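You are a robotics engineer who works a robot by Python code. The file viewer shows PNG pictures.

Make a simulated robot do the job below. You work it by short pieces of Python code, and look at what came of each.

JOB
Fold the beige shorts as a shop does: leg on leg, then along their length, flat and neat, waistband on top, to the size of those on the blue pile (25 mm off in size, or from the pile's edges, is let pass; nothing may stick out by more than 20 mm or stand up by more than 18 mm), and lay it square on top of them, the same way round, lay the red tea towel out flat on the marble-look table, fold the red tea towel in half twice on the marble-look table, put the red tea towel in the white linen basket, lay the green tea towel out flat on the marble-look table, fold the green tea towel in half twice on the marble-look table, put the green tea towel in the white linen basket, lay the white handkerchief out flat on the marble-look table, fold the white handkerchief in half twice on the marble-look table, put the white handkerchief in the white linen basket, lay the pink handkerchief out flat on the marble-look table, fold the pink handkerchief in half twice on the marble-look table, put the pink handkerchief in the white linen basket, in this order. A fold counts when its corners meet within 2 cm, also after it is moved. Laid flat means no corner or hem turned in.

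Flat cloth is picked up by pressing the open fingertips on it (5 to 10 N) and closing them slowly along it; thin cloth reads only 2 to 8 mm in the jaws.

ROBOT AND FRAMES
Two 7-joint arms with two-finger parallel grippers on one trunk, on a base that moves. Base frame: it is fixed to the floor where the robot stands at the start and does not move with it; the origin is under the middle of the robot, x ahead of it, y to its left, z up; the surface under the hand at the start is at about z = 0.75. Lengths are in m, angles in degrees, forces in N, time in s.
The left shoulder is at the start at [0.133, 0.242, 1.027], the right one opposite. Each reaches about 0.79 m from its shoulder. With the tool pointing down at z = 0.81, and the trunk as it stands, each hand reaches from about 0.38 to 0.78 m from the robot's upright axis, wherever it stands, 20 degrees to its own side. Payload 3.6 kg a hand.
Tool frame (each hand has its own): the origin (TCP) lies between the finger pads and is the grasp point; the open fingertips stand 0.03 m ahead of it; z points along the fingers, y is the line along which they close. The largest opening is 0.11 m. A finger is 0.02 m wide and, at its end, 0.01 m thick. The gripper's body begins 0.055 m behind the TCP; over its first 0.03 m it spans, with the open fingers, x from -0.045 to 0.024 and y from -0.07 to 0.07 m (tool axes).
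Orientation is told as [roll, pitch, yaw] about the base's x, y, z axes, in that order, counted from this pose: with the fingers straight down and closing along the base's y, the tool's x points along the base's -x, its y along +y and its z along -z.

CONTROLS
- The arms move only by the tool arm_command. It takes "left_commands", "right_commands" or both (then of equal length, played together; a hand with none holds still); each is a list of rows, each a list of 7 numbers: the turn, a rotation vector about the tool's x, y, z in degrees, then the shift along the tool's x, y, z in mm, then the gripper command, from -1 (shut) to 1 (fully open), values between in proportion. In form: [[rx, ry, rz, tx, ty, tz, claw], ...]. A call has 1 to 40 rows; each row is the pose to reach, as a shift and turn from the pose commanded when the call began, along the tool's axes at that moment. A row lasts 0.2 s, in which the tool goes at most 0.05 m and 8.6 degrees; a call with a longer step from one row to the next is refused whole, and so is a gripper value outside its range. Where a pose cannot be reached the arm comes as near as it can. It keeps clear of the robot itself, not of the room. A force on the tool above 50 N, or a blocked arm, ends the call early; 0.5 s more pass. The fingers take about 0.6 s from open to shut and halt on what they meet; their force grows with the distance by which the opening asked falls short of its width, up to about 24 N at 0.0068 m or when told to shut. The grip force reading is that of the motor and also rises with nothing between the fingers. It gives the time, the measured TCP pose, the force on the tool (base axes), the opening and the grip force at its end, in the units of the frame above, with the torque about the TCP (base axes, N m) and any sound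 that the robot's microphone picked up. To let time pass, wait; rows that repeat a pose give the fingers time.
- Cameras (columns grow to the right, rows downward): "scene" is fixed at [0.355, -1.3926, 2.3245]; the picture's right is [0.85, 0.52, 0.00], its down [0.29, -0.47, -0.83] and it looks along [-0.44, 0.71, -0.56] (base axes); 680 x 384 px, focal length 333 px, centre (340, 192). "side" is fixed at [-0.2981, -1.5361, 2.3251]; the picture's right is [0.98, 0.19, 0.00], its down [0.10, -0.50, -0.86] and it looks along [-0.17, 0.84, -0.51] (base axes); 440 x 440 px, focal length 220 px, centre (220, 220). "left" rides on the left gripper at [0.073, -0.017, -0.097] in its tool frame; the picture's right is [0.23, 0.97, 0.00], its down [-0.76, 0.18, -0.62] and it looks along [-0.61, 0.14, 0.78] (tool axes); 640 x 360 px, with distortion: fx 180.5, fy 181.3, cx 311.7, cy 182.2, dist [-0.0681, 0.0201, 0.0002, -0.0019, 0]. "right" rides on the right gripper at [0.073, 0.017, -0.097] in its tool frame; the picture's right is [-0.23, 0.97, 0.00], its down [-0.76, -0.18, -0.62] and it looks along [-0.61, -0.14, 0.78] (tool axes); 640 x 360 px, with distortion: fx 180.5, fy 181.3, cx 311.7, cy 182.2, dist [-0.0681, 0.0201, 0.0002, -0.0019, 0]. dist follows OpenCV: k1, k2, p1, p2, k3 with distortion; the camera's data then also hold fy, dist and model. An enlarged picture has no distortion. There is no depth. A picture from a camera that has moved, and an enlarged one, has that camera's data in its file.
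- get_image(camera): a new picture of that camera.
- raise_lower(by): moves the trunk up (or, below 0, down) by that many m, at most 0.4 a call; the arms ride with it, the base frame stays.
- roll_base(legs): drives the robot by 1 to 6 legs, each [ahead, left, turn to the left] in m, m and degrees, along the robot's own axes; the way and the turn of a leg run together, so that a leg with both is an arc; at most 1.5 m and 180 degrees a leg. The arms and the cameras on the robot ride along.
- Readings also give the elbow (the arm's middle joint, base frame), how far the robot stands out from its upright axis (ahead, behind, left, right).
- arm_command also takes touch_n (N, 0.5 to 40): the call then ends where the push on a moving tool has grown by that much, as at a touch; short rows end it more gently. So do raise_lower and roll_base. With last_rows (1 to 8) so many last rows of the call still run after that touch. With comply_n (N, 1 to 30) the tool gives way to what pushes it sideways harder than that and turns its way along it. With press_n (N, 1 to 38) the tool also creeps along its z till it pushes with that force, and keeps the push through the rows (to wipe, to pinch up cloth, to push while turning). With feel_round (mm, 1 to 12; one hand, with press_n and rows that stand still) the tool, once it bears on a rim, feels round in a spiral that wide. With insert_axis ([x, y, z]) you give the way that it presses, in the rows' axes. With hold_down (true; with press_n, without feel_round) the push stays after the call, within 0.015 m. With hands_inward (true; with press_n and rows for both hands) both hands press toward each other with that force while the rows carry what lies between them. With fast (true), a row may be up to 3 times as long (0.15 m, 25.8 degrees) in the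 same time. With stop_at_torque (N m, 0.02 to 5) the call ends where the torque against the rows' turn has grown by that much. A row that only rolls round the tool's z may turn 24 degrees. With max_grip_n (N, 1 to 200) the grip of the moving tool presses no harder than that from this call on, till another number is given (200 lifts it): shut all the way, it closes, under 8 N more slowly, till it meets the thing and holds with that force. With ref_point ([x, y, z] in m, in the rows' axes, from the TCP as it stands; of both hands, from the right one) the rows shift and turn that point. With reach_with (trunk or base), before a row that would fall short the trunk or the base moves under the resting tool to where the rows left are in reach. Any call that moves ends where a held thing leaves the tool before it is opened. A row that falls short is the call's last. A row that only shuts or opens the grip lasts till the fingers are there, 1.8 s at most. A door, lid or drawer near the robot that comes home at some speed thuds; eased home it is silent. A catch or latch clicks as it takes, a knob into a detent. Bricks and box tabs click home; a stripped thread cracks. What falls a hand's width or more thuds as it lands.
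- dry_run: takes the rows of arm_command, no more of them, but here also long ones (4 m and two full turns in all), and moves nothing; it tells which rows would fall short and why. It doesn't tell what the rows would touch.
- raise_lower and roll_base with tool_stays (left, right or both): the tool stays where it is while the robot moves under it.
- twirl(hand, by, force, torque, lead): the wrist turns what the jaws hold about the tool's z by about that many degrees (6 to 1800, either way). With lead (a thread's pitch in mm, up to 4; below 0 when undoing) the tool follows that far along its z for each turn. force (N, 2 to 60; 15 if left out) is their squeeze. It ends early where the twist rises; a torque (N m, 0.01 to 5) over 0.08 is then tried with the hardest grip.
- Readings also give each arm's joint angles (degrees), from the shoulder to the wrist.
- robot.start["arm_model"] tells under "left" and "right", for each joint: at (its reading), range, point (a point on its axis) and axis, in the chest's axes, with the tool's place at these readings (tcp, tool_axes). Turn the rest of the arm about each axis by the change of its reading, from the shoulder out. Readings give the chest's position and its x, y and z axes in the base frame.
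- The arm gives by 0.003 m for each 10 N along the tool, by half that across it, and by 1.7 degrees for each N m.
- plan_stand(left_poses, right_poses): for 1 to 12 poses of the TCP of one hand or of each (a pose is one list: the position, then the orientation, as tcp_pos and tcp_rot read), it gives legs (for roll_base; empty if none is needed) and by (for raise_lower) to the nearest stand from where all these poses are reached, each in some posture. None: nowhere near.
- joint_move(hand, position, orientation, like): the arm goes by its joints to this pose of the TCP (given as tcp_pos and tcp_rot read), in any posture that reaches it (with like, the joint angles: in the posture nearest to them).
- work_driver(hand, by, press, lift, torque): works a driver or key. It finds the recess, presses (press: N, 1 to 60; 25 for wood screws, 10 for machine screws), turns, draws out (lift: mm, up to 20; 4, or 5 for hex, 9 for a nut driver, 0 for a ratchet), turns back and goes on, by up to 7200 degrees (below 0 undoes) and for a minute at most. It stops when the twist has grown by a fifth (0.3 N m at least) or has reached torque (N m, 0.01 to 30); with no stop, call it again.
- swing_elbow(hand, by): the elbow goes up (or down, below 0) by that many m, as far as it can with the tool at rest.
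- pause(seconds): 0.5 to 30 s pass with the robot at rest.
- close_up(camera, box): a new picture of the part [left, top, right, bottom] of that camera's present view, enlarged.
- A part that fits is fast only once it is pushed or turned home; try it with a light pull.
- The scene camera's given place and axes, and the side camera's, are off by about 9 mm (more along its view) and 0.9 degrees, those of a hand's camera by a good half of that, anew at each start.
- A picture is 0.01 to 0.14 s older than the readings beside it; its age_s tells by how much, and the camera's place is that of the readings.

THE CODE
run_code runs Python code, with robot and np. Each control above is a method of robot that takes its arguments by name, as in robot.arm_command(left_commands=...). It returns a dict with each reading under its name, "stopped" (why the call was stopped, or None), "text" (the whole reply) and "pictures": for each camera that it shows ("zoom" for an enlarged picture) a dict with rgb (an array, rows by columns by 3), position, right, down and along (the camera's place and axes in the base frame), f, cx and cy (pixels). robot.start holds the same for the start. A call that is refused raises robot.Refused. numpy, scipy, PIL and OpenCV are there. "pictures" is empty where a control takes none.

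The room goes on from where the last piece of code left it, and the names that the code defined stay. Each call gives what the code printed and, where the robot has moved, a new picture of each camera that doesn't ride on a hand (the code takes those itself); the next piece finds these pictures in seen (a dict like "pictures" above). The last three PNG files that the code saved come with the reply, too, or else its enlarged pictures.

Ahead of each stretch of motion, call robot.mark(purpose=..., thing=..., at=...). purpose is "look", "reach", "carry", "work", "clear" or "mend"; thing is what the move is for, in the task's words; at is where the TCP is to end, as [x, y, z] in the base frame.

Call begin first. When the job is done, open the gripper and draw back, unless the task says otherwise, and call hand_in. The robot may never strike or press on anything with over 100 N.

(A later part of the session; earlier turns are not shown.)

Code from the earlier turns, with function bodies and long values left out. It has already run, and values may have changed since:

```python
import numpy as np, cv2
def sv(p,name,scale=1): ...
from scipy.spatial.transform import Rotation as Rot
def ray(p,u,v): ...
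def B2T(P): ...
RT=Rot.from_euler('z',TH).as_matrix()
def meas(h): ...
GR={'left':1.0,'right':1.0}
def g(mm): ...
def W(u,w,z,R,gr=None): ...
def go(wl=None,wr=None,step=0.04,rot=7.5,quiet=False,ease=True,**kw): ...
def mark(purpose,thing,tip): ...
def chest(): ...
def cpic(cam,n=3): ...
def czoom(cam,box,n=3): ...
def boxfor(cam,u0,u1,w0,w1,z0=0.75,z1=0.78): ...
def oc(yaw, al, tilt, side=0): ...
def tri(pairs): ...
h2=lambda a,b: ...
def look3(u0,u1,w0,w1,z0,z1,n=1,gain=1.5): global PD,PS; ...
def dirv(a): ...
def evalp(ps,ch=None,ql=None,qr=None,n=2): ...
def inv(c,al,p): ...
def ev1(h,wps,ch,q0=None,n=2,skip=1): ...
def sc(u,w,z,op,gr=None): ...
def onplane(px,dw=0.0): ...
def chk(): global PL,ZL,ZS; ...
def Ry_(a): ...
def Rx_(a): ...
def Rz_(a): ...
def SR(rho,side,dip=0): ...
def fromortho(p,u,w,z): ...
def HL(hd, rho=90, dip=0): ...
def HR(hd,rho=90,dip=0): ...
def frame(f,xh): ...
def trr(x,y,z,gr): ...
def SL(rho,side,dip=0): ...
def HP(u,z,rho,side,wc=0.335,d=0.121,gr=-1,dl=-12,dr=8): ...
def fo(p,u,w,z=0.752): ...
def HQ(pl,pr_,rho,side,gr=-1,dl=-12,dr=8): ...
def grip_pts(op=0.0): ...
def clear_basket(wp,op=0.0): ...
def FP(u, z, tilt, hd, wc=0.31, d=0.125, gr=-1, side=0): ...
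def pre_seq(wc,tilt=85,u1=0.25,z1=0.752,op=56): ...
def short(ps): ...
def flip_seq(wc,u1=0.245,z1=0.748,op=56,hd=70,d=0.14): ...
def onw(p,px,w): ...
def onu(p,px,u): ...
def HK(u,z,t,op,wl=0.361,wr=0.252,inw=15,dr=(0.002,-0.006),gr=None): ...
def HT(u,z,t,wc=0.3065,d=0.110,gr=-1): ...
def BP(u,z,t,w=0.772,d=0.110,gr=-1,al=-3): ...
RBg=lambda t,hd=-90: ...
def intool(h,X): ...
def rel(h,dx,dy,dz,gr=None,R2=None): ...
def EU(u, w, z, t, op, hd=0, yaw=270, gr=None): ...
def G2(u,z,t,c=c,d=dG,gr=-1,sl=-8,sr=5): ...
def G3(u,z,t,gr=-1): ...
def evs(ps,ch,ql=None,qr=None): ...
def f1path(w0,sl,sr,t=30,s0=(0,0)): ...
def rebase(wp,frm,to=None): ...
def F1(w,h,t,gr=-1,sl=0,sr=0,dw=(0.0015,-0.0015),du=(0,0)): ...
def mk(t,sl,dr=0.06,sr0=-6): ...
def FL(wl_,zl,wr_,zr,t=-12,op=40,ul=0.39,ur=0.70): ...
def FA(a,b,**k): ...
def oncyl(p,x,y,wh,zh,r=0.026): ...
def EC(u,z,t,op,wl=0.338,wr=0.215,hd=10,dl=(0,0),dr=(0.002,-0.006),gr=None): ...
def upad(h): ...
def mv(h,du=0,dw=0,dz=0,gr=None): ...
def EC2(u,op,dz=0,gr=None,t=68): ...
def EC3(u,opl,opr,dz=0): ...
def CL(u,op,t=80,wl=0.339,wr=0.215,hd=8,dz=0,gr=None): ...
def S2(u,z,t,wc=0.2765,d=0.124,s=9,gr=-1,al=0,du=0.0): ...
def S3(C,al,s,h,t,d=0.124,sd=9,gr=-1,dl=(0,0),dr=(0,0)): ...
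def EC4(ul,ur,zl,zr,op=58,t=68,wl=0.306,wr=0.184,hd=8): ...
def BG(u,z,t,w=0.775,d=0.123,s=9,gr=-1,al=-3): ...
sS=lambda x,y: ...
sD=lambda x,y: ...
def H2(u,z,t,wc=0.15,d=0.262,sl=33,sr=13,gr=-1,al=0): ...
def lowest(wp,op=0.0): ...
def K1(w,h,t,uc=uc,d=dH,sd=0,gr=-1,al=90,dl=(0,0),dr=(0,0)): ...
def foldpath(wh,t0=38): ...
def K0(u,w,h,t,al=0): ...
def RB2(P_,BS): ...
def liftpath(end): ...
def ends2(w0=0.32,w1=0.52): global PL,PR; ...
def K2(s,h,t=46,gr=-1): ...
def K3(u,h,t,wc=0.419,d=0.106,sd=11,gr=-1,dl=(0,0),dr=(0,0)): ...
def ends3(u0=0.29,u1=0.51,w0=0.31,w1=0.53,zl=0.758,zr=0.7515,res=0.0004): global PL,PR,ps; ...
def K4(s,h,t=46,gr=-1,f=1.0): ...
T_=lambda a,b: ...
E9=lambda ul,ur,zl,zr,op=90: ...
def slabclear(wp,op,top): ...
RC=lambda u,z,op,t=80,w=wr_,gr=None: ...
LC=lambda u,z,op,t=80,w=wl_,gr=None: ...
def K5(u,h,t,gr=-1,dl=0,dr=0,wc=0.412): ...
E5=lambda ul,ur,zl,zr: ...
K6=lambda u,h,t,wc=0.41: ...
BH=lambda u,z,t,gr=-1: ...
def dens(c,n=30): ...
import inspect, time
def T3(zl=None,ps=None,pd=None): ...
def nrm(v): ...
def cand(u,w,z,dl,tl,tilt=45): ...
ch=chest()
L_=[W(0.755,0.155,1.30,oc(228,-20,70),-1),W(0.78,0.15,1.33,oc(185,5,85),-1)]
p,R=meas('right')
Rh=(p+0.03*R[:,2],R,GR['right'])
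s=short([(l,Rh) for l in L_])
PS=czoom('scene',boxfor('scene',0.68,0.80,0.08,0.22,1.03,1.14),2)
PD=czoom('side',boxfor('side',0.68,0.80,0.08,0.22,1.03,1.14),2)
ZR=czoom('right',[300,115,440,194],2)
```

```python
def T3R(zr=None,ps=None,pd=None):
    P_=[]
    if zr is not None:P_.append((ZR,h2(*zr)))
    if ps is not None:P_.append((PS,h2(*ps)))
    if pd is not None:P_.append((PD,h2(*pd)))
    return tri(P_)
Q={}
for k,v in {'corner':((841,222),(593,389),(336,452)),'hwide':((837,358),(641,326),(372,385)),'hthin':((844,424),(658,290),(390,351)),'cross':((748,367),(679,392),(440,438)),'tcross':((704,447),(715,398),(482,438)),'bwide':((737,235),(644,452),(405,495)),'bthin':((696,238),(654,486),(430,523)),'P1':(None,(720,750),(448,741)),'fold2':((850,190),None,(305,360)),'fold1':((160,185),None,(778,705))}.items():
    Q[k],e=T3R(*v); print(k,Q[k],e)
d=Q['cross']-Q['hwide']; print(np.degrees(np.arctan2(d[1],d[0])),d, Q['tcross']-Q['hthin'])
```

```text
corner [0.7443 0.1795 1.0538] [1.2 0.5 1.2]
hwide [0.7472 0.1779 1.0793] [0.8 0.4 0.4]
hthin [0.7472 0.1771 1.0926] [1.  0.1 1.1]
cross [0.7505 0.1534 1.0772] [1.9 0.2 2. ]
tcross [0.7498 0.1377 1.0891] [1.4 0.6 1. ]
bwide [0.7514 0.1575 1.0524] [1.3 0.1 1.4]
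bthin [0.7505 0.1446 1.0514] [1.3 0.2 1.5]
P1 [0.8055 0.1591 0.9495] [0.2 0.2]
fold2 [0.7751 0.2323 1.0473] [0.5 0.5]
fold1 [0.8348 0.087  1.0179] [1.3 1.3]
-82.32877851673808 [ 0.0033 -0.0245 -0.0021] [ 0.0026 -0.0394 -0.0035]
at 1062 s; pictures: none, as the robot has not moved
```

```python
import scipy.sparse as sp, scipy.sparse.linalg as spl
class Cl:
    def __init__(s,n=21,Ls=0.293,c=0.02,ks=300.,kd=20.):
        s.n=n; s.h=h=Ls/(n-1); I=np.arange(n*n).reshape(n,n); s.I=I
        a,b=np.meshgrid(np.arange(n)*h,np.arange(n)*h,indexing='ij'); s.ab=np.c_[a.ravel(),b.ravel()]
        E=[np.c_[I[:-1].ravel(),I[1:].ravel()],np.c_[I[:,:-1].ravel(),I[:,1:].ravel()],np.c_[I[:-1,:-1].ravel(),I[1:,1:].ravel()],np.c_[I[1:,:-1].ravel(),I[:-1,1:].ravel()]]
        s.k=np.concatenate([np.full(len(e),k) for e,k in zip(E,(ks,ks,kd,kd))]); s.E=np.vstack(E); s.L=np.linalg.norm(s.ab[s.E[:,0]]-s.ab[s.E[:,1]],axis=1)
        D2=sp.diags([1,-2,1],[0,1,2],shape=(n-2,n)); D1=sp.diags([-1,1],[0,1],shape=(n-1,n)); Id=sp.eye(n)
        A=sp.vstack([sp.kron(D2,Id),sp.kron(Id,D2),np.sqrt(2)*sp.kron(D1,D1)]); s.Q=(A.T@A*c**3/h**2).tocsr(); s.Q3=sp.kron(s.Q,sp.eye(3)).tocsr()
        m=np.ones(n); m[[0,-1]]=.5; s.m=np.outer(m,m).ravel()*h*h
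    def en(s,X):
        d=np.linalg.norm(X[s.E[:,0]]-X[s.E[:,1]],axis=1)-s.L
        return .5*(s.k*d*d).sum()+.5*(X*(s.Q@X)).sum()+s.m@X[:,2]
    def solve(s,X,fix,it=60,tol=2e-5,damp=0.002):
        N=len(X); free=np.ones(N,bool); free[fix]=False; f3=np.repeat(free,3); i,j=s.E.T
        r=(3*np.stack([i,j,i,j],1)[:,:,None,None]+np.arange(3)[:,None]+0*np.arange(3)).ravel(); c=(3*np.stack([i,j,j,i],1)[:,:,None,None]+0*np.arange(3)[:,None]+np.arange(3)).ravel()
        for k in range(it):
            D=X[i]-X[j]; l=np.linalg.norm(D,axis=1); u=D/l[:,None]; T=s.k*(l-s.L); G=s.Q@X; G[:,2]+=s.m
            np.add.at(G,i,T[:,None]*u); np.add.at(G,j,-T[:,None]*u)
            uu=u[:,:,None]*u[:,None,:]; Hh=s.k[:,None,None]*uu+np.maximum(T/l,0)[:,None,None]*(np.eye(3)-uu)
            H=sp.coo_matrix((np.stack([Hh,Hh,-Hh,-Hh],1).ravel(),(r,c)),shape=(3*N,3*N)).tocsr()+s.Q3+sp.eye(3*N)*damp*s.h**2/1e-2
            lu=spl.splu(H[f3][:,f3].tocsc(),permc_spec='MMD_AT_PLUS_A',diag_pivot_thresh=0,options=dict(SymmetricMode=True))
            dx=np.zeros(3*N); dx[f3]=-lu.solve(G.ravel()[f3]); dx=dx.reshape(N,3); e0=s.en(X); a=min(1,0.02/np.abs(dx).max())
            while s.en(X+a*dx)>e0 and a>1e-3: a*=.5
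            X=X+a*dx
            if np.abs(dx).max()<tol: break
        return X,k
def grip_xyz(cl,tip,R,ang=10,dep=0.02,side=0.022):
    # a: along near hem, b: along side hem
    an=np.radians(ang); ea=-np.cos(an)*R[:,0]-np.sin(an)*R[:,2]; eb=np.cos(an)*R[:,2]-np.sin(an)*R[:,0]
    return tip+(cl.ab[:,:1]-side)*ea+(cl.ab[:,1:]-dep)*eb
RTi=RT.T
def desc(cl,X):
    I=cl.I; f=X[I[-2,0]]-X[I[-2,2]]; f3=X[I[0,-2]]-X[I[2,-2]]
    return 'P2 %s hd %.0f | P1 %s | P3 %s hd %.0f'%(np.round(X[I[-1,0]],3),np.degrees(np.arctan2(f[1],f[0])),np.round(X[I[-1,-1]],3),np.round(X[I[0,-1]],3),np.degrees(np.arctan2(f3[1],f3[0])))
def follow(cl,X,poses,it=25,v=True):
    fix=np.where((cl.ab[:,1]<0.02)&(cl.ab[:,0]>0.01)&(cl.ab[:,0]<0.034))[0]
    for tip,o in poses:
        G=grip_xyz(cl,np.array(tip),RTi@oc(*o))
        if X is None: X=G
        else:
            A=X[fix]-X[fix].mean(0); B=G[fix]-G[fix].mean(0); Rr=Rot.align_vectors(B,A)[0]
            wgt=np.exp(-np.maximum(np.linalg.norm(cl.ab-[0.022,0.01],axis=1)-0.015,0)/0.03)[:,None]
            c0=X[fix].mean(0); X=Rot.from_rotvec(wgt*Rr.as_rotvec()).apply(X-c0)+G[fix].mean(0)
        X[fix]=G[fix]; X,k=cl.solve(X,fix,it=it)
        if v: print(o,k,desc(cl,X))
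    return X
t0=time.time(); cl=Cl(c=0.02,ks=30,kd=3); tipL=(0.78,0.15,1.33)
X0=follow(cl,None,[(tipL,(230,5,60))],it=200); X0=follow(cl,X0,[(tipL,(210,5,72)),(tipL,(185,5,85))],it=120); print(time.time()-t0)
print(np.round(X0[cl.I[-1,::2]],3)); print(np.round(X0[cl.I[::-2,-1]],3))
```

```text
(230, 5, 60) 109 P2 [0.788 0.226 1.092] hd 34 | P1 [0.786 0.093 0.938] | P3 [0.707 0.198 1.072] hd -178
(210, 5, 72) 83 P2 [0.762 0.233 1.085] hd 55 | P1 [0.809 0.107 0.936] | P3 [0.699 0.174 1.076] hd -154
(185, 5, 85) 74 P2 [0.755 0.234 1.079] hd 66 | P1 [0.822 0.117 0.935] | P3 [0.703 0.153 1.077] hd -138
2.8695080280303955
[[0.755 0.234 1.079]
 [0.744 0.208 1.07 ]
 [0.732 0.183 1.061]
 [0.722 0.157 1.052]
 [0.72  0.13  1.042]
 [0.728 0.105 1.029]
 [0.747 0.088 1.014]
 [0.769 0.084 0.996]
 [0.79  0.09  0.976]
 [0.807 0.102 0.956]
 [0.822 0.117 0.935]]
[[0.822 0.117 0.935]
 [0.834 0.133 0.956]
 [0.843 0.152 0.977]
 [0.846 0.173 0.997]
 [0.839 0.194 1.015]
 [0.82  0.211 1.031]
 [0.794 0.215 1.043]
 [0.768 0.207 1.052]
 [0.745 0.191 1.061]
 [0.724 0.172 1.069]
 [0.703 0.153 1.077]]
at 1062 s; pictures: none, as the robot has not moved
```

```python
from scipy.interpolate import CubicSpline
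apex=grip_xyz(cl,np.array(tipL),RTi@oc(185,5,85))[0]; print(apex)
o=B2T(PS['position']); d=B2T(ray(PS,*h2(1214,358))); ts=np.linspace(1.5,2.6,2000); Pts=o+ts[:,None]*d; e=np.abs(np.linalg.norm(Pts-apex,axis=1)-0.29); print([np.round(Pts[i],3) for i in range(1,1999) if e[i]<e[i-1] and e[i]<e[i+1]],e.min())
obs=np.array([[0.744,0.1795,1.054],[0.7505,0.1446,1.051],[0.77,0.095,1.04],[0.835,0.087,1.018],[0.8055,0.159,0.9495],[0.775,0.232,1.047],[0.81,0.245,1.06],[0.85,0.225,1.08]]); th=[0,7,18,31,45,69,79,90]
dirs=(obs-apex)/np.linalg.norm(obs-apex,axis=1)[:,None]; cs=CubicSpline(th,dirs)
def init(cl):
    r=np.linalg.norm(cl.ab,axis=1); t=np.degrees(np.arctan2(cl.ab[:,1],cl.ab[:,0])); D=cs(t); D/=np.linalg.norm(D,axis=1)[:,None]; return apex+r[:,None]*D
SH={}
for c_ in (0.010,0.013,0.016,0.02):
    for kd in (0.3,3):
        cl=Cl(c=c_,ks=30,kd=kd); print(c_,kd,end=' '); SH[c_,kd]=follow(cl,init(cl),[(tipL,(185,5,85))],it=200)
```

```text
[0.76622809 0.15099447 1.35633145]
[array([ 0.689, -0.127,  1.325]), array([0.883, 0.177, 1.092])] 9.870115900312282e-06
0.01 0.3 (185, 5, 85) 199 P2 [0.81  0.18  1.074] hd -9 | P1 [0.799 0.131 0.892] | P3 [0.798 0.133 1.065] hd -98
0.01 3 (185, 5, 85) 199 P2 [0.794 0.205 1.074] hd 30 | P1 [0.827 0.128 0.936] | P3 [0.794 0.211 1.071] hd 4
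0.013 0.3 (185, 5, 85) 199 P2 [0.808 0.199 1.076] hd 11 | P1 [0.796 0.126 0.891] | P3 [0.818 0.142 1.067] hd -76
0.013 3 (185, 5, 85) 199 P2 [0.783 0.218 1.076] hd 46 | P1 [0.828 0.124 0.936] | P3 [0.77  0.235 1.075] hd 40
0.016 0.3 (185, 5, 85) 199 P2 [0.802 0.216 1.079] hd 27 | P1 [0.797 0.118 0.891] | P3 [0.833 0.187 1.07 ] hd -34
0.016 3 (185, 5, 85) 199 P2 [0.774 0.226 1.077] hd 53 | P1 [0.821 0.124 0.935] | P3 [0.687 0.182 1.08 ] hd 164
0.02 0.3 (185, 5, 85) 199 P2 [0.793 0.231 1.082] hd 36 | P1 [0.797 0.12  0.891] | P3 [0.699 0.142 1.075] hd -130
0.02 3 (185, 5, 85) 192 P2 [0.755 0.234 1.079] hd 66 | P1 [0.822 0.117 0.935] | P3 [0.703 0.153 1.077] hd -138
at 1062 s; pictures: none, as the robot has not moved
```

```python
obs=np.array([[0.744,0.1795,1.054],[0.7505,0.1446,1.051],[0.77,0.095,1.04],[0.835,0.087,1.018],[0.8055,0.159,0.9495],[0.775,0.232,1.047],[0.83,0.225,1.07],[0.883,0.177,1.092]]); th=[0,7,18,31,45,68,79,90]
dirs=(obs-apex)/np.linalg.norm(obs-apex,axis=1)[:,None]; cs=CubicSpline(th,dirs)
for c_ in (0.012,0.016,0.02,0.025):
    for ks,kd in ((30,10),(100,50),(300,300)):
        cl=Cl(c=c_,ks=ks,kd=kd); print(c_,kd,end=' '); SH[c_,kd]=follow(cl,init(cl),[(tipL,(185,5,85))],it=200)
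```

```text
0.012 10 (185, 5, 85) 199 P2 [0.754 0.215 1.072] hd 83 | P1 [0.837 0.132 0.945] | P3 [0.827 0.199 1.08 ] hd -31
0.012 50 (185, 5, 85) 199 P2 [0.741 0.165 1.066] hd 101 | P1 [0.796 0.15  0.949] | P3 [0.847 0.169 1.095] hd -75
0.012 300 (185, 5, 85) 199 P2 [0.732 0.117 1.068] hd 103 | P1 [0.77  0.176 0.951] | P3 [0.883 0.171 1.114] hd -78
0.016 10 (185, 5, 85) 199 P2 [0.747 0.219 1.074] hd 84 | P1 [0.845 0.124 0.946] | P3 [0.807 0.247 1.085] hd 14
0.016 50 (185, 5, 85) 199 P2 [0.737 0.163 1.066] hd 102 | P1 [0.803 0.149 0.949] | P3 [0.86  0.188 1.098] hd -55
0.016 300 (185, 5, 85) 199 P2 [0.727 0.116 1.069] hd 107 | P1 [0.773 0.174 0.951] | P3 [0.891 0.181 1.117] hd -67
0.02 10 (185, 5, 85) 199 P2 [0.738 0.224 1.076] hd 82 | P1 [0.838 0.125 0.944] | P3 [0.705 0.152 1.082] hd -135
0.02 50 (185, 5, 85) 199 P2 [0.729 0.158 1.067] hd 107 | P1 [0.81  0.145 0.949] | P3 [0.872 0.223 1.106] hd -29
0.02 300 (185, 5, 85) 199 P2 [0.72  0.113 1.07 ] hd 115 | P1 [0.783 0.169 0.951] | P3 [0.901 0.205 1.121] hd -50
0.025 10 (185, 5, 85) 129 P2 [0.716 0.22  1.078] hd 94 | P1 [0.848 0.116 0.946] | P3 [0.694 0.191 1.088] hd -160
0.025 50 (185, 5, 85) 199 P2 [0.71  0.171 1.07 ] hd 121 | P1 [0.877 0.145 0.957] | P3 [0.668 0.236 1.117] hd 160
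0.025 300 (185, 5, 85) 199 P2 [0.715 0.113 1.071] hd 127 | P1 [0.806 0.153 0.951] | P3 [0.883 0.285 1.136] hd 1
at 1062 s; pictures: none, as the robot has not moved
```

```python
cl=Cl(c=0.015,ks=100,kd=45); Xs=follow(cl,init(cl),[(tipL,(185,5,85))],it=500)
print('roll'); follow(cl,Xs,[(tipL,(y,5,85)) for y in (170,155,140,125,110,95)],it=150)
print('tilt up'); follow(cl,Xs,[(tipL,(185,5,t)) for t in (100,115)],it=150)
print('tilt down'); follow(cl,Xs,[(tipL,(185,5,t)) for t in (70,55,40,25,10)],it=150)
print('back'); follow(cl,Xs,[(tipL,(y,5,t)) for y,t in ((205,78),(225,70),(250,62),(270,55))],it=150);
```

```text
(185, 5, 85) 332 P2 [0.738 0.165 1.066] hd 102 | P1 [0.806 0.149 0.949] | P3 [0.855 0.191 1.096] hd -54
roll
(170, 5, 85) 149 P2 [0.737 0.2   1.071] hd 92 | P1 [0.826 0.117 0.951] | P3 [0.869 0.196 1.098] hd -49
(155, 5, 85) 149 P2 [0.768 0.254 1.09 ] hd 65 | P1 [0.789 0.061 0.953] | P3 [0.896 0.189 1.098] hd -36
(140, 5, 85) 149 P2 [0.814 0.25  1.106] hd 7 | P1 [0.762 0.095 0.946] | P3 [0.789 0.21  1.083] hd 139
(125, 5, 85) 117 P2 [0.818 0.236 1.111] hd -16 | P1 [0.753 0.123 0.944] | P3 [0.802 0.206 1.078] hd 130
(110, 5, 85) 79 P2 [0.814 0.236 1.112] hd -15 | P1 [0.751 0.131 0.946] | P3 [0.812 0.213 1.081] hd 126
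(95, 5, 85) 63 P2 [0.81  0.239 1.113] hd -10 | P1 [0.753 0.133 0.947] | P3 [0.811 0.216 1.084] hd 133
tilt up
(185, 5, 100) 149 P2 [0.744 0.134 1.066] hd 145 | P1 [0.797 0.167 0.95 ] | P3 [0.813 0.227 1.097] hd -16
(185, 5, 115) 149 P2 [0.781 0.125 1.06 ] hd -156 | P1 [0.76  0.158 0.947] | P3 [0.723 0.217 1.098] hd 44
tilt down
(185, 5, 70) 149 P2 [0.738 0.21  1.081] hd 78 | P1 [0.812 0.119 0.948] | P3 [0.869 0.177 1.094] hd -64
(185, 5, 55) 149 P2 [0.78  0.222 1.097] hd 29 | P1 [0.778 0.084 0.95 ] | P3 [0.881 0.168 1.09 ] hd -62
(185, 5, 40) 149 P2 [0.81  0.195 1.108] hd -14 | P1 [0.721 0.085 0.956] | P3 [0.877 0.134 1.081] hd -71
(185, 5, 25) 149 P2 [0.826 0.151 1.118] hd -59 | P1 [0.707 0.131 0.96 ] | P3 [0.844 0.203 1.069] hd 54
(185, 5, 10) 149 P2 [0.819 0.12  1.124] hd -89 | P1 [0.716 0.163 0.965] | P3 [0.8   0.167 1.058] hd 78
back
(205, 5, 78) 149 P2 [0.733 0.182 1.072] hd 94 | P1 [0.817 0.142 0.947] | P3 [0.846 0.211 1.092] hd -42
(225, 5, 70) 149 P2 [0.736 0.195 1.084] hd 76 | P1 [0.824 0.106 0.949] | P3 [0.84  0.208 1.079] hd -38
(250, 5, 62) 149 P2 [0.775 0.212 1.1  ] hd 33 | P1 [0.793 0.087 0.952] | P3 [0.733 0.212 1.065] hd 150
(270, 5, 55) 149 P2 [0.819 0.202 1.101] hd -5 | P1 [0.76  0.104 0.952] | P3 [0.803 0.2   1.067] hd 144
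at 1062 s; pictures: none, as the robot has not moved
```

```python
def draw(cl,X,lab):
    im=np.full((330,330,3),255,np.uint8); f=lambda P:(int(165-(P[1]-0.15)*1300),int(165-(P[0]-0.78)*1300))
    for idx,col in((cl.I[-1,:],(200,0,0)),(cl.I[:,-1],(0,0,200)),(cl.I[:,0],(0,160,0))):
        cv2.polylines(im,[np.array([f(p) for p in X[idx]],np.int32)],False,col,1)
    cv2.circle(im,f(X[cl.I[-1,0]]),4,(200,0,0),-1); cv2.circle(im,f(X[cl.I[0,-1]]),4,(0,0,200),-1); cv2.putText(im,lab,(3,14),0,0.45,(0,0,0),1); cv2.rectangle(im,(0,0),(329,329),(0,0,0)); return im
ims=[]
for path in ([(185,5,t) for t in (97,105,112,120)],[(190,0,97),(195,-5,108),(200,-10,118),(205,-15,128)],[(180,0,97),(175,-5,108),(172,-10,118),(170,-15,128)]):
    X=Xs; row=[]
    for o in path:
        X=follow(cl,X,[(tipL,o)],it=300); row.append(draw(cl,X,str(o)))
    ims.append(np.hstack(row))
sv(np.vstack(ims),'a.png')
```

```text
(185, 5, 97) 246 P2 [0.742 0.138 1.066] hd 136 | P1 [0.8   0.164 0.95 ] | P3 [0.822 0.224 1.097] hd -22
(185, 5, 105) 233 P2 [0.758 0.128 1.064] hd 162 | P1 [0.786 0.174 0.949] | P3 [0.775 0.237 1.097] hd 10
(185, 5, 112) 217 P2 [0.78  0.128 1.059] hd -163 | P1 [0.762 0.162 0.948] | P3 [0.724 0.219 1.098] hd 42
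(185, 5, 120) 159 P2 [0.782 0.117 1.061] hd -144 | P1 [0.758 0.158 0.945] | P3 [0.711 0.207 1.096] hd 53
(190, 0, 97) 202 P2 [0.745 0.139 1.064] hd 136 | P1 [0.797 0.167 0.949] | P3 [0.817 0.227 1.096] hd -20
(195, -5, 108) 160 P2 [0.753 0.13  1.061] hd 158 | P1 [0.78  0.173 0.946] | P3 [0.778 0.239 1.095] hd 4
(200, -10, 118) 53 P2 [0.744 0.126 1.064] hd 159 | P1 [0.78  0.174 0.944] | P3 [0.774 0.239 1.092] hd 5
(205, -15, 128) 75 P2 [0.735 0.128 1.067] hd 147 | P1 [0.792 0.172 0.941] | P3 [0.782 0.239 1.088] hd 1
(180, 0, 97) 195 P2 [0.742 0.15  1.066] hd 116 | P1 [0.803 0.156 0.95 ] | P3 [0.843 0.205 1.097] hd -41
(175, -5, 108) 261 P2 [0.748 0.131 1.067] hd 144 | P1 [0.798 0.164 0.952] | P3 [0.815 0.224 1.098] hd -17
(172, -10, 118) 299 P2 [0.788 0.124 1.06 ] hd -129 | P1 [0.761 0.151 0.944] | P3 [0.71  0.19  1.096] hd 62
(170, -15, 128) 299 P2 [0.776 0.095 1.066] hd -132 | P1 [0.738 0.203 0.945] | P3 [0.672 0.116 1.09 ] hd 125
at 1062 s; pictures: a.png
```

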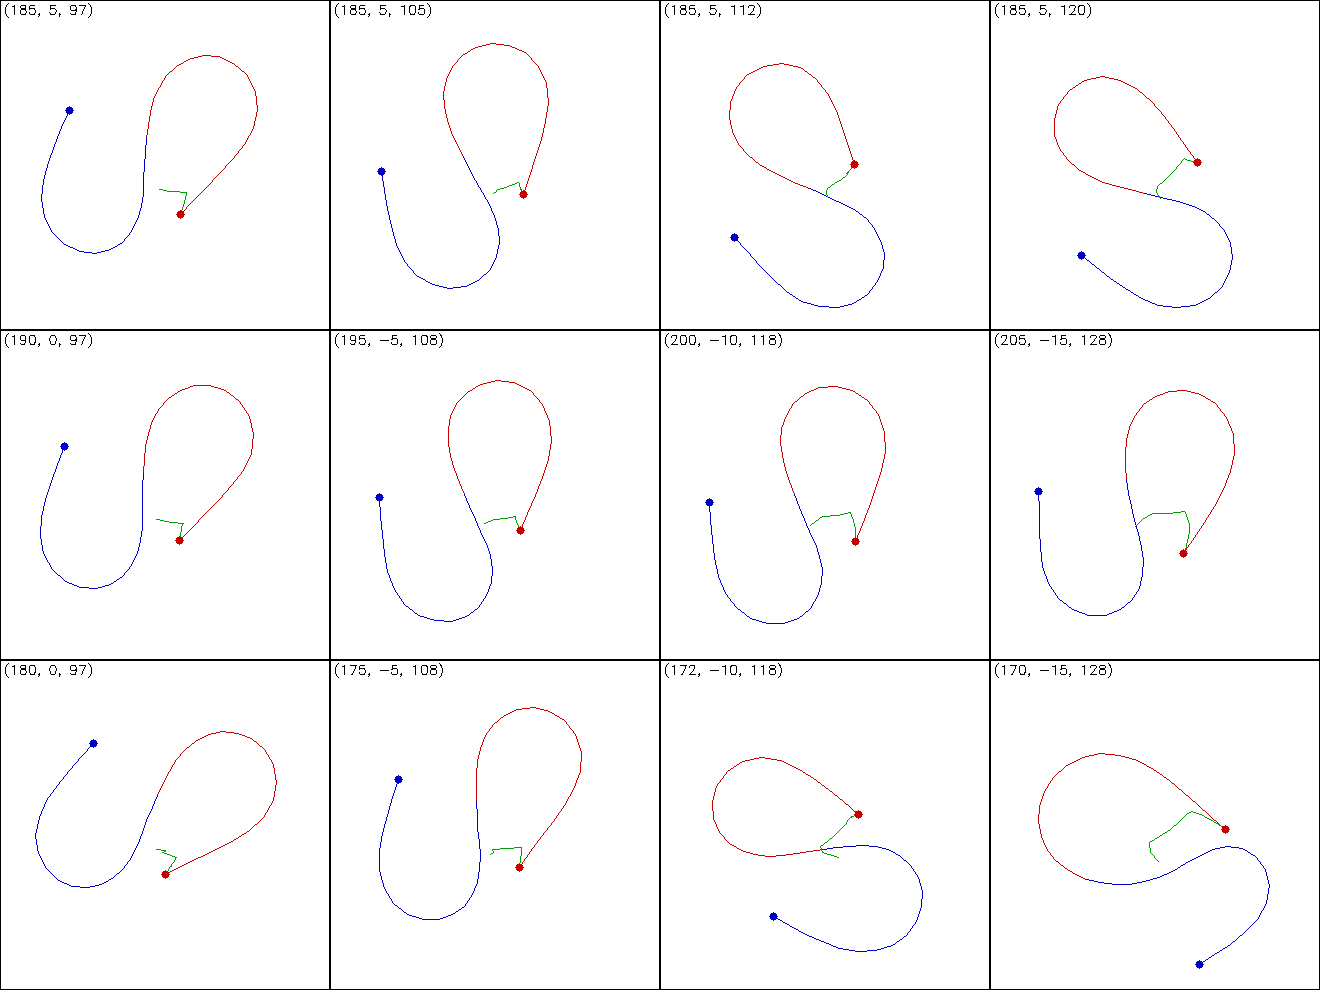

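```python
L_=[W(0.775,0.16,1.33,oc(183,10,117),-1)]
p,R=meas('right'); Rh=(p+0.03*R[:,2],R,GR['right'])
s=short([(l,Rh) for l in L_]); print(s[:2]); ev1('left',L_,chest())
if s[1]=='--':
    mark('work','pink handkerchief',(0.775,0.16,1.33))
    go(L_,None,step=0.02,rot=4.5)
    robot.pause(seconds=2.5)
    look3(0.66,0.90,0.04,0.28,0.94,1.20,n=1,gain=1.3)
    ZR=czoom('right',[280,80,500,204],1); sv(np.clip(ZR['rgb']*1.3,0,255),'c.png',2)
else: print(s[2])
```

```text
(6, '--')
   left e0.000/0 marg [20, 31, 38, 63, 122, 70, 123] last q [150, 8, -109, 81, 42, -94, -49] elb [0.44 0.38 1.23]
  >> left joints allow a turn about the tool's z of: [140.0, -300.0] | stops so far: 1
left tip [0.7759 0.16   1.3296] rot [173.6, 63.2, 23.0] F [1.7, -0.3, -4.9] w 0.002 gf 23.6 elb [0.436 0.376 1.233] q [150.9, 7.5, -110.9, 81.3, 43.2, -93.2, -47.7]
right tip [ 0.6809 -0.0303  1.0549] rot [-0.1, -61.0, 58.4] F [-0.1, -0.3, -0.9] w 0.0347 gf 0.1 elb [ 0.463 -0.204  0.886] q [74.5, 16.0, -5.5, 118.2, 100.6, -133.5, 54.3]
t 1063.7 base [0.07  0.126] -0.3 chest [0.18  0.122 1.035] stopped None
at 1068 s; pictures: scene, side, a.png, b.png, c.png
```

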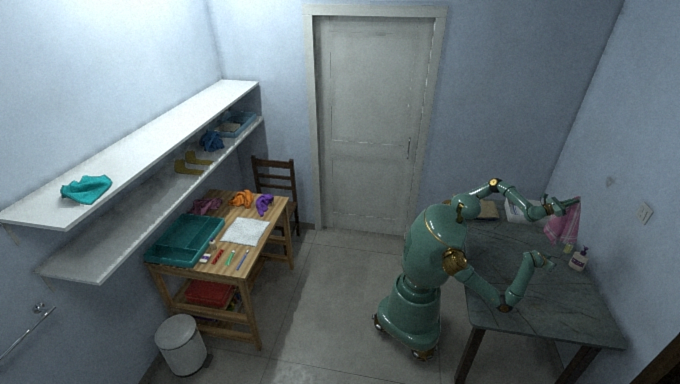

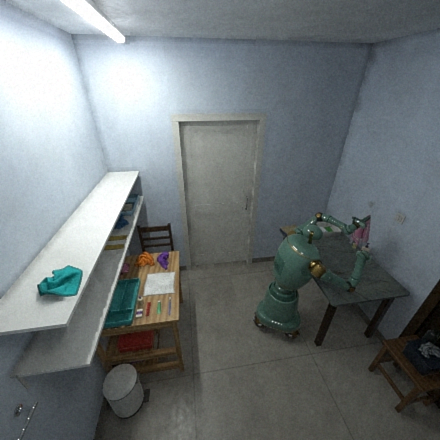

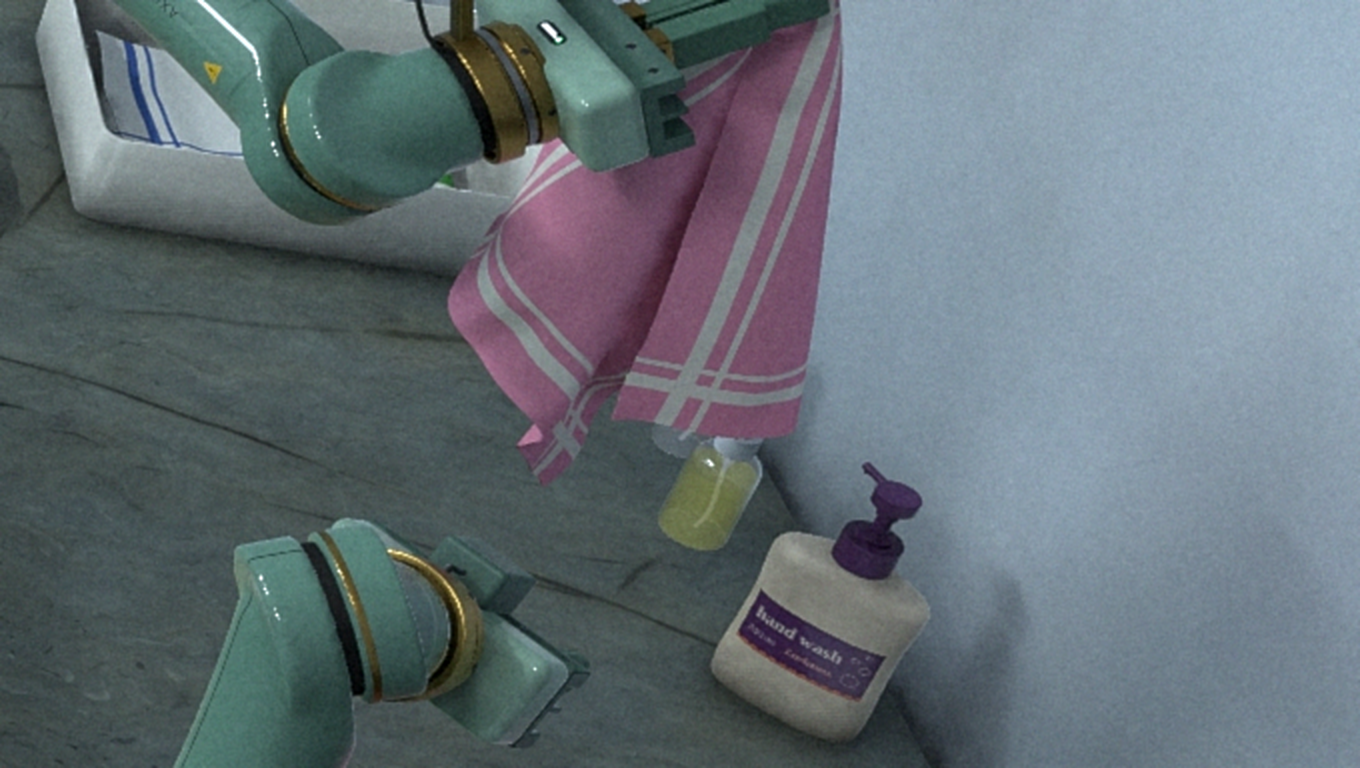

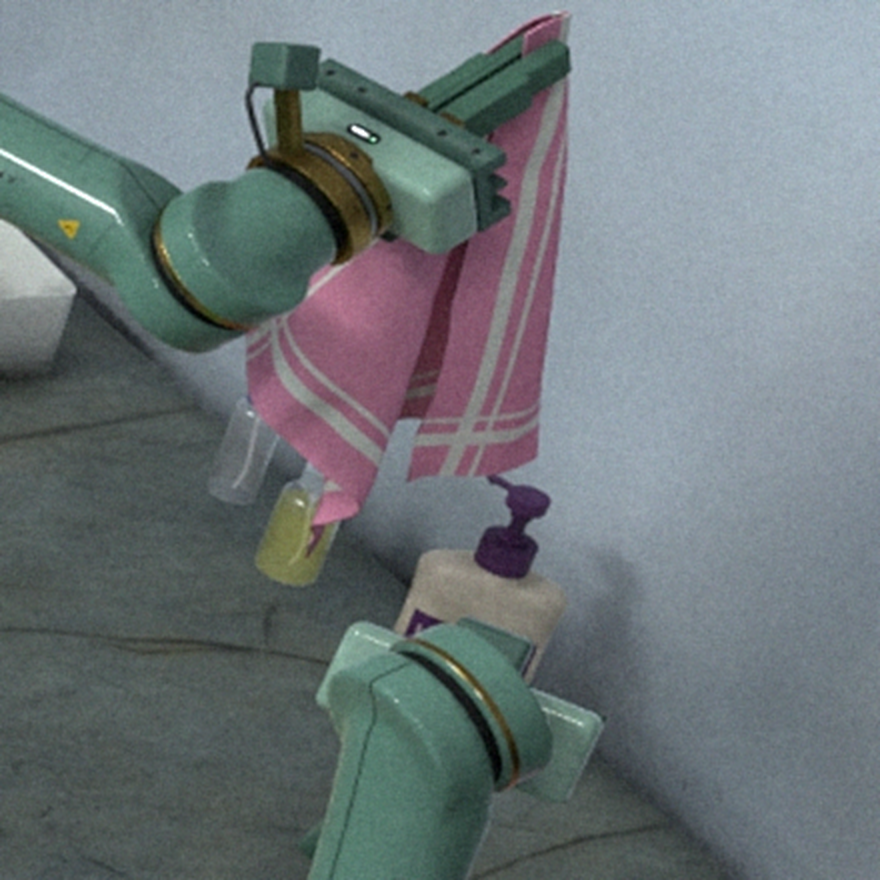

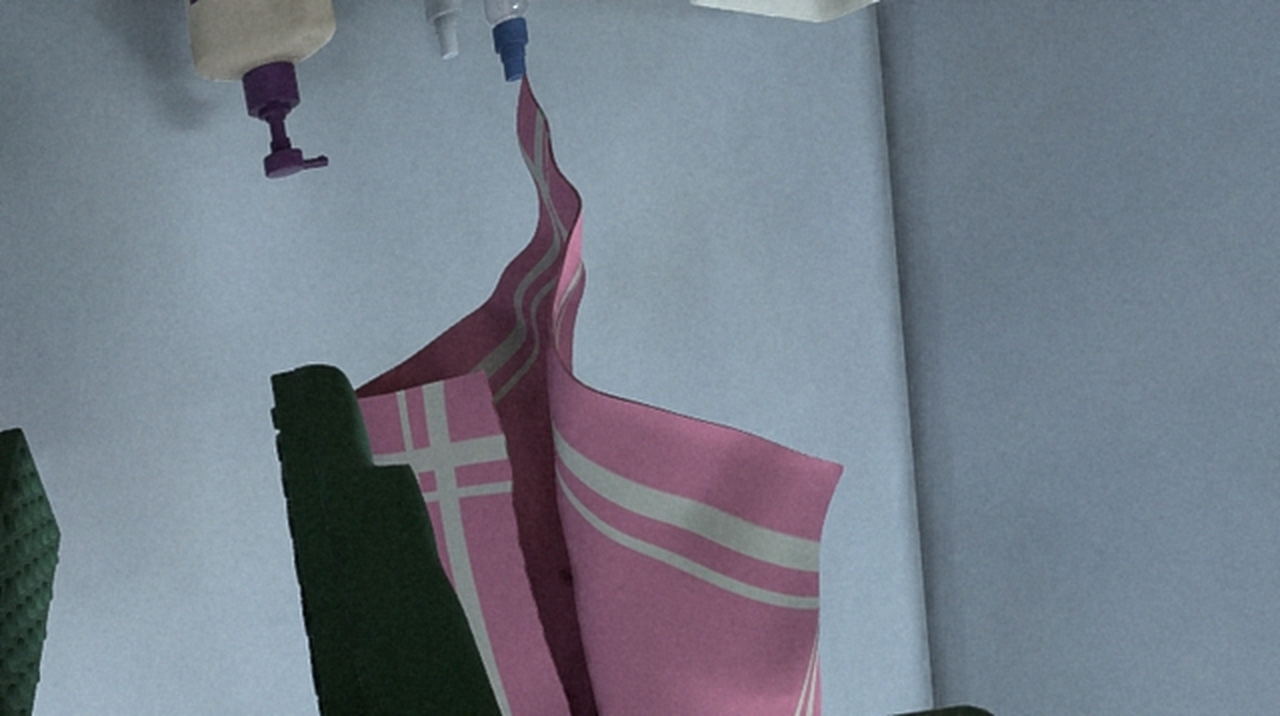

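```python
Q={}
for k,v in {'corner':((484,372),(613,419),(407,480)),'hwide':((505,447),(626,380),(415,440)),'hthin':((512,486),(635,361),(423,422)),'cross':((443,455),(683,388),(466,437)),'tcross':((413,498),(718,376),(495,420)),'bwide':((432,382),(662,422),(446,474)),'bthin':((402,391),(692,431),(472,477)),'P1':((526,75),(546,486),(307,557)),'lobe':((842,467),(449,305),(248,392)),'lobe2':((570,372),(518,445),(360,505)),'fold1':(None,(795,432),(537,457))}.items():
    Q[k],e=T3R(*v); print(k,Q[k],e)
d=Q['cross']-Q['hwide']; print(np.degrees(np.arctan2(d[1],d[0])),d, Q['tcross']-Q['hthin'],Q['bthin']-Q['corner'])
print(np.round(B2T(ZR['position']),3),np.round(B2T(ray(ZR,*h2(555,370))),3))
```

```text
corner [0.7741 0.1449 1.0518] [1.2 1.4 2.4]
hwide [0.7732 0.1487 1.0765] [1.  1.4 2.3]
hthin [0.7731 0.1487 1.0894] [1.2 1.5 2.5]
cross [0.8006 0.1471 1.077 ] [2.4 2.  4.3]
tcross [0.8117 0.143  1.0904] [1.3 2.5 3.3]
bwide [0.799  0.1471 1.0518] [1.5 1.9 3.2]
bthin [0.811  0.1426 1.0524] [2.6 1.1 3.6]
P1 [0.7859 0.198  0.956 ] [2.3 1.4 1.4]
lobe [0.6881 0.1773 1.0943] [0.4 3.7 3.6]
lobe2 [0.7195 0.1141 1.057 ] [1.5 4.9 6.2]
fold1 [0.8605 0.1494 1.0553] [0.1 0.1]
-3.3419438572611155 [ 0.0274 -0.0016  0.0005] [ 0.0386 -0.0057  0.001 ] [ 0.0369 -0.0023  0.0006]
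[ 0.554 -0.108  1.052] [0.607 0.795 0.008]
at 1068 s; pictures: none, as the robot has not moved
```

```python
tipL=(0.775,0.16,1.33)
apex=grip_xyz(cl,np.array(tipL),RTi@oc(183,10,117))[0]
obs=np.array([[0.774,0.145,1.052],[0.811,0.143,1.052],[0.86,0.15,1.055],[0.85,0.215,1.03],[0.786,0.198,0.956],[0.72,0.12,1.057],[0.688,0.177,1.094],[0.72,0.23,1.1]]); th=[0,7,17,30,45,66,79,90]
dirs=(obs-apex)/np.linalg.norm(obs-apex,axis=1)[:,None]; cs=CubicSpline(th,dirs)
Xc=follow(cl,init(cl),[(tipL,(183,10,117))],it=400)
ims=[]
for t in (102,117,132):
    X=follow(cl,Xc,[(tipL,(183,10,t))],it=200); row=[draw(cl,X,str((183,10,t)))]
    for y in (200,220,245):
        X=follow(cl,X,[(tipL,(y,10,t))],it=200); row.append(draw(cl,X,str((y,10,t))))
    ims.append(np.hstack(row))
sv(np.vstack(ims),'a.png')
```

```text
(183, 10, 117) 217 P2 [0.798 0.15  1.06 ] hd -117 | P1 [0.761 0.145 0.945] | P3 [0.712 0.187 1.08 ] hd 62
(183, 10, 102) 179 P2 [0.794 0.16  1.063] hd -103 | P1 [0.765 0.144 0.951] | P3 [0.706 0.172 1.085] hd 78
(200, 10, 102) 199 P2 [0.751 0.127 1.063] hd 164 | P1 [0.735 0.168 0.946] | P3 [0.801 0.213 1.086] hd -35
(220, 10, 102) 117 P2 [0.72  0.137 1.073] hd 137 | P1 [0.774 0.168 0.942] | P3 [0.815 0.208 1.08 ] hd -40
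(245, 10, 102) 148 P2 [0.718 0.14  1.081] hd 124 | P1 [0.81  0.154 0.945] | P3 [0.803 0.214 1.067] hd -15
(183, 10, 117) 0 P2 [0.798 0.15  1.06 ] hd -117 | P1 [0.761 0.145 0.945] | P3 [0.712 0.187 1.08 ] hd 62
(200, 10, 117) 199 P2 [0.766 0.119 1.063] hd -170 | P1 [0.747 0.156 0.943] | P3 [0.765 0.223 1.081] hd 2
(220, 10, 117) 133 P2 [0.731 0.126 1.071] hd 149 | P1 [0.778 0.169 0.941] | P3 [0.795 0.221 1.076] hd -19
(245, 10, 117) 134 P2 [0.721 0.122 1.08 ] hd 149 | P1 [0.807 0.17  0.943] | P3 [0.78  0.219 1.065] hd -2
(183, 10, 132) 160 P2 [0.792 0.118 1.065] hd -134 | P1 [0.759 0.158 0.941] | P3 [0.72  0.203 1.076] hd 51
(200, 10, 132) 199 P2 [0.766 0.11  1.067] hd -167 | P1 [0.764 0.166 0.94 ] | P3 [0.75  0.221 1.075] hd 19
(220, 10, 132) 125 P2 [0.739 0.111 1.075] hd 165 | P1 [0.789 0.173 0.94 ] | P3 [0.775 0.226 1.072] hd 2
(245, 10, 132) 75 P2 [0.738 0.11  1.078] hd 165 | P1 [0.799 0.179 0.942] | P3 [0.762 0.216 1.062] hd 12
at 1068 s; pictures: a.png
```

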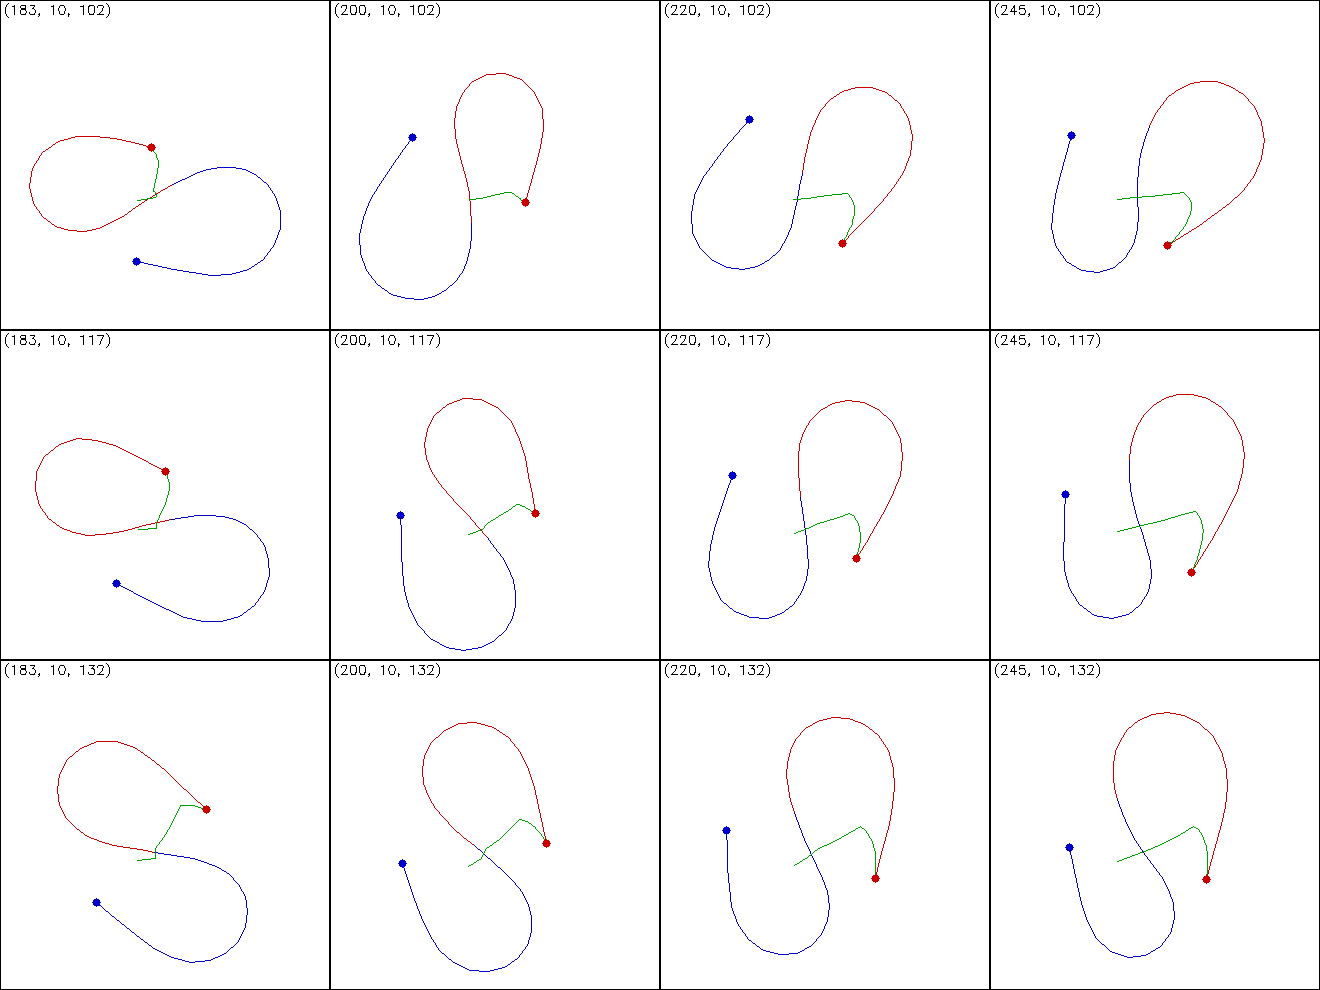

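```python
ch=chest()
for al,t,wt in ((22,118,0.17),(22,113,0.17),(15,118,0.17),(22,118,0.20)):
    X=follow(cl,Xc,[((0.775,wt,1.34),(200,(10+al)/2,117)),((0.775,wt,1.34),(222,al,t))],it=200,v=False); print(al,t,desc(cl,X)); P2=X[cl.I[-2,1]]
    L_=[W(0.775,wt,1.34,oc(222,al,t),-1)]*2
    for ar,tr in((0,95),(15,95)):
        R_=[W(0.65,0.07,1.085,oc(-360,18,88),g(34)),W(*P2,oc(-360,ar,tr),g(30))]
        print('  ',evs(list(zip(L_,R_)),ch),short(list(zip(L_,R_)))[:2]); ev1('right',R_,ch)
```

```text
22 118 P2 [0.738 0.128 1.082] hd 159 | P1 [0.781 0.18  0.95 ] | P3 [0.782 0.235 1.085] hd -6
    l e0.000@0 marg [27, 26, 47, 70, 124, 58, 155] r e0.000@0 marg [93, 20, 100, 8, 130, 55, 98] gap 0.151 (9, '--')
   right e0.000/0 marg [93, 20, 100, 8, 130, 55, 98] last q [77, -3, -47, 103, 1, -95, 74] elb [ 0.47 -0.09  0.88]
    l e0.000@0 marg [27, 26, 47, 70, 124, 58, 155] r e0.000@0 marg [96, 27, 106, 8, 130, 55, 111] gap 0.153 (9, '--')
   right e0.000/0 marg [96, 27, 106, 8, 130, 55, 111] last q [74, 4, -41, 109, 12, -79, 61] elb [ 0.47 -0.12  0.87]
22 113 P2 [0.733 0.13  1.082] hd 156 | P1 [0.779 0.179 0.951] | P3 [0.789 0.233 1.087] hd -12
    l e0.000@0 marg [26, 26, 48, 69, 118, 58, 152] r e0.000@0 marg [93, 20, 100, 8, 130, 55, 98] gap 0.167 (9, '--')
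   right e0.000/0 marg [93, 20, 100, 8, 130, 55, 98] last q [77, -3, -47, 104, 1, -96, 74] elb [ 0.47 -0.08  0.88]
    l e0.000@0 marg [26, 26, 48, 69, 118, 58, 152] r e0.000@0 marg [96, 27, 106, 8, 130, 55, 110] gap 0.169 (9, '--')
   right e0.000/0 marg [96, 27, 106, 8, 130, 55, 110] last q [74, 4, -41, 110, 12, -80, 62] elb [ 0.47 -0.12  0.87]
15 118 P2 [0.733 0.133 1.082] hd 152 | P1 [0.782 0.179 0.95 ] | P3 [0.79  0.233 1.085] hd -13
    l e0.000@0 marg [27, 31, 47, 66, 127, 65, 155] r e0.000@0 marg [93, 20, 100, 8, 130, 55, 98] gap 0.155 (9, '--')
   right e0.000/0 marg [93, 20, 100, 8, 130, 55, 98] last q [77, -3, -47, 104, 1, -96, 74] elb [ 0.47 -0.08  0.88]
    l e0.000@0 marg [27, 31, 47, 66, 127, 65, 155] r e0.000@0 marg [96, 27, 105, 8, 130, 55, 110] gap 0.158 (9, '--')
   right e0.000/0 marg [96, 27, 105, 8, 130, 55, 110] last q [74, 4, -42, 110, 12, -80, 62] elb [ 0.47 -0.12  0.87]
22 118 P2 [0.738 0.158 1.082] hd 159 | P1 [0.781 0.21  0.95 ] | P3 [0.782 0.265 1.085] hd -6
    l e0.000@0 marg [27, 32, 47, 67, 124, 58, 155] r e0.000@0 marg [91, 16, 98, 8, 130, 55, 95] gap 0.153 (10, '--')
   right e0.000/0 marg [91, 16, 98, 8, 130, 55, 95] last q [79, -7, -49, 98, -1, -95, 77] elb [ 0.47 -0.06  0.89]
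    l e0.000@0 marg [27, 32, 47, 67, 124, 58, 155] r e0.000@0 marg [94, 23, 103, 8, 130, 55, 108] gap 0.156 (9, '--')
   right e0.000/0 marg [94, 23, 103, 8, 130, 55, 108] last q [76, 0, -44, 106, 9, -80, 64] elb [ 0.47 -0.1   0.88]
at 1068 s; pictures: scene, side
```

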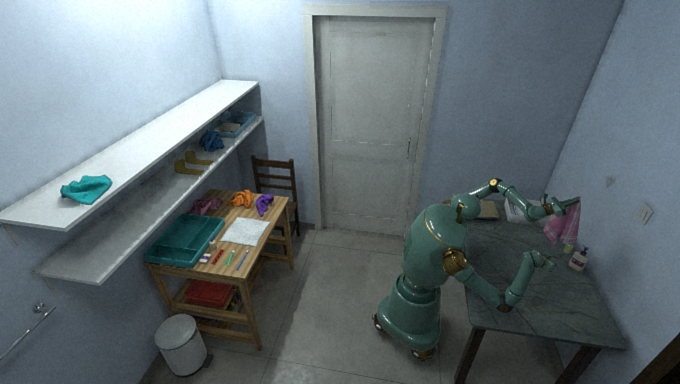

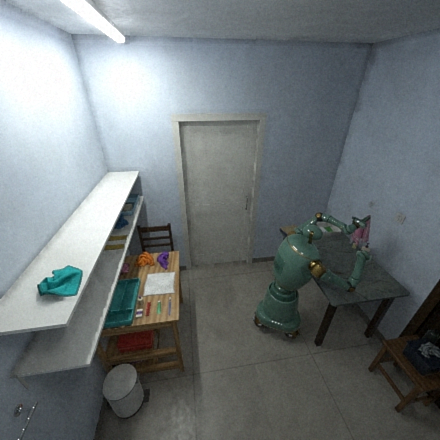

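```python
L_=[W(0.83,0.17,1.38,oc(222,22,116),-1)]; R_=[W(0.705,0.085,1.12,oc(-360,16,88),g(34))]
ps=list(zip(L_,R_)); s=short(ps); print(s[:2],evalp(ps,n=4))
if s[1]=='--':
    mark('reach','pink handkerchief',(0.79,0.13,1.12))
    go(L_,R_,step=0.018,rot=4.5)
    robot.pause(seconds=2.5)
    look3(0.70,0.94,0.04,0.28,0.98,1.24,n=1,gain=1.3)
    ZR=czoom('right',[200,90,460,236],1); sv(np.clip(ZR['rgb']*1.3,0,255),'c.png',2)
else: print(s[2])
```

```text
(6, '--')  l e0.000/0 marg [21, 15, 38, 41, 122, 72, 130] minelbz 1.20 r e0.000/0 marg [97, 23, 117, 20, 80, 35, 116] minelbz 0.87 gap 0.163
  >> left joints allow a turn about the tool's z of: [150.0, -240.0] | right joints allow a turn about the tool's z of: [140.0, -320.0] | stops so far: 1
left tip [0.8297 0.1702 1.3795] rot [126.4, 41.9, -22.0] F [1.4, -0.3, -5.1] w 0.002 gf 24.5 elb [0.454 0.297 1.198] q [143.0, -6.9, -102.6, 43.6, 35.9, -81.5, -30.3]
right tip [0.7049 0.0852 1.121 ] rot [1.6, -88.2, 34.4] F [-0.1, -0.5, -1.5] w 0.0347 gf 0.1 elb [ 0.461 -0.085  0.862] q [71.2, -4.2, -27.3, 121.8, 28.7, -102.9, 51.6]
t 1069.9 base [0.07  0.126] -0.3 chest [0.18  0.122 1.035] stopped None
at 1074 s; pictures: scene, side, a.png, b.png, c.png
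```

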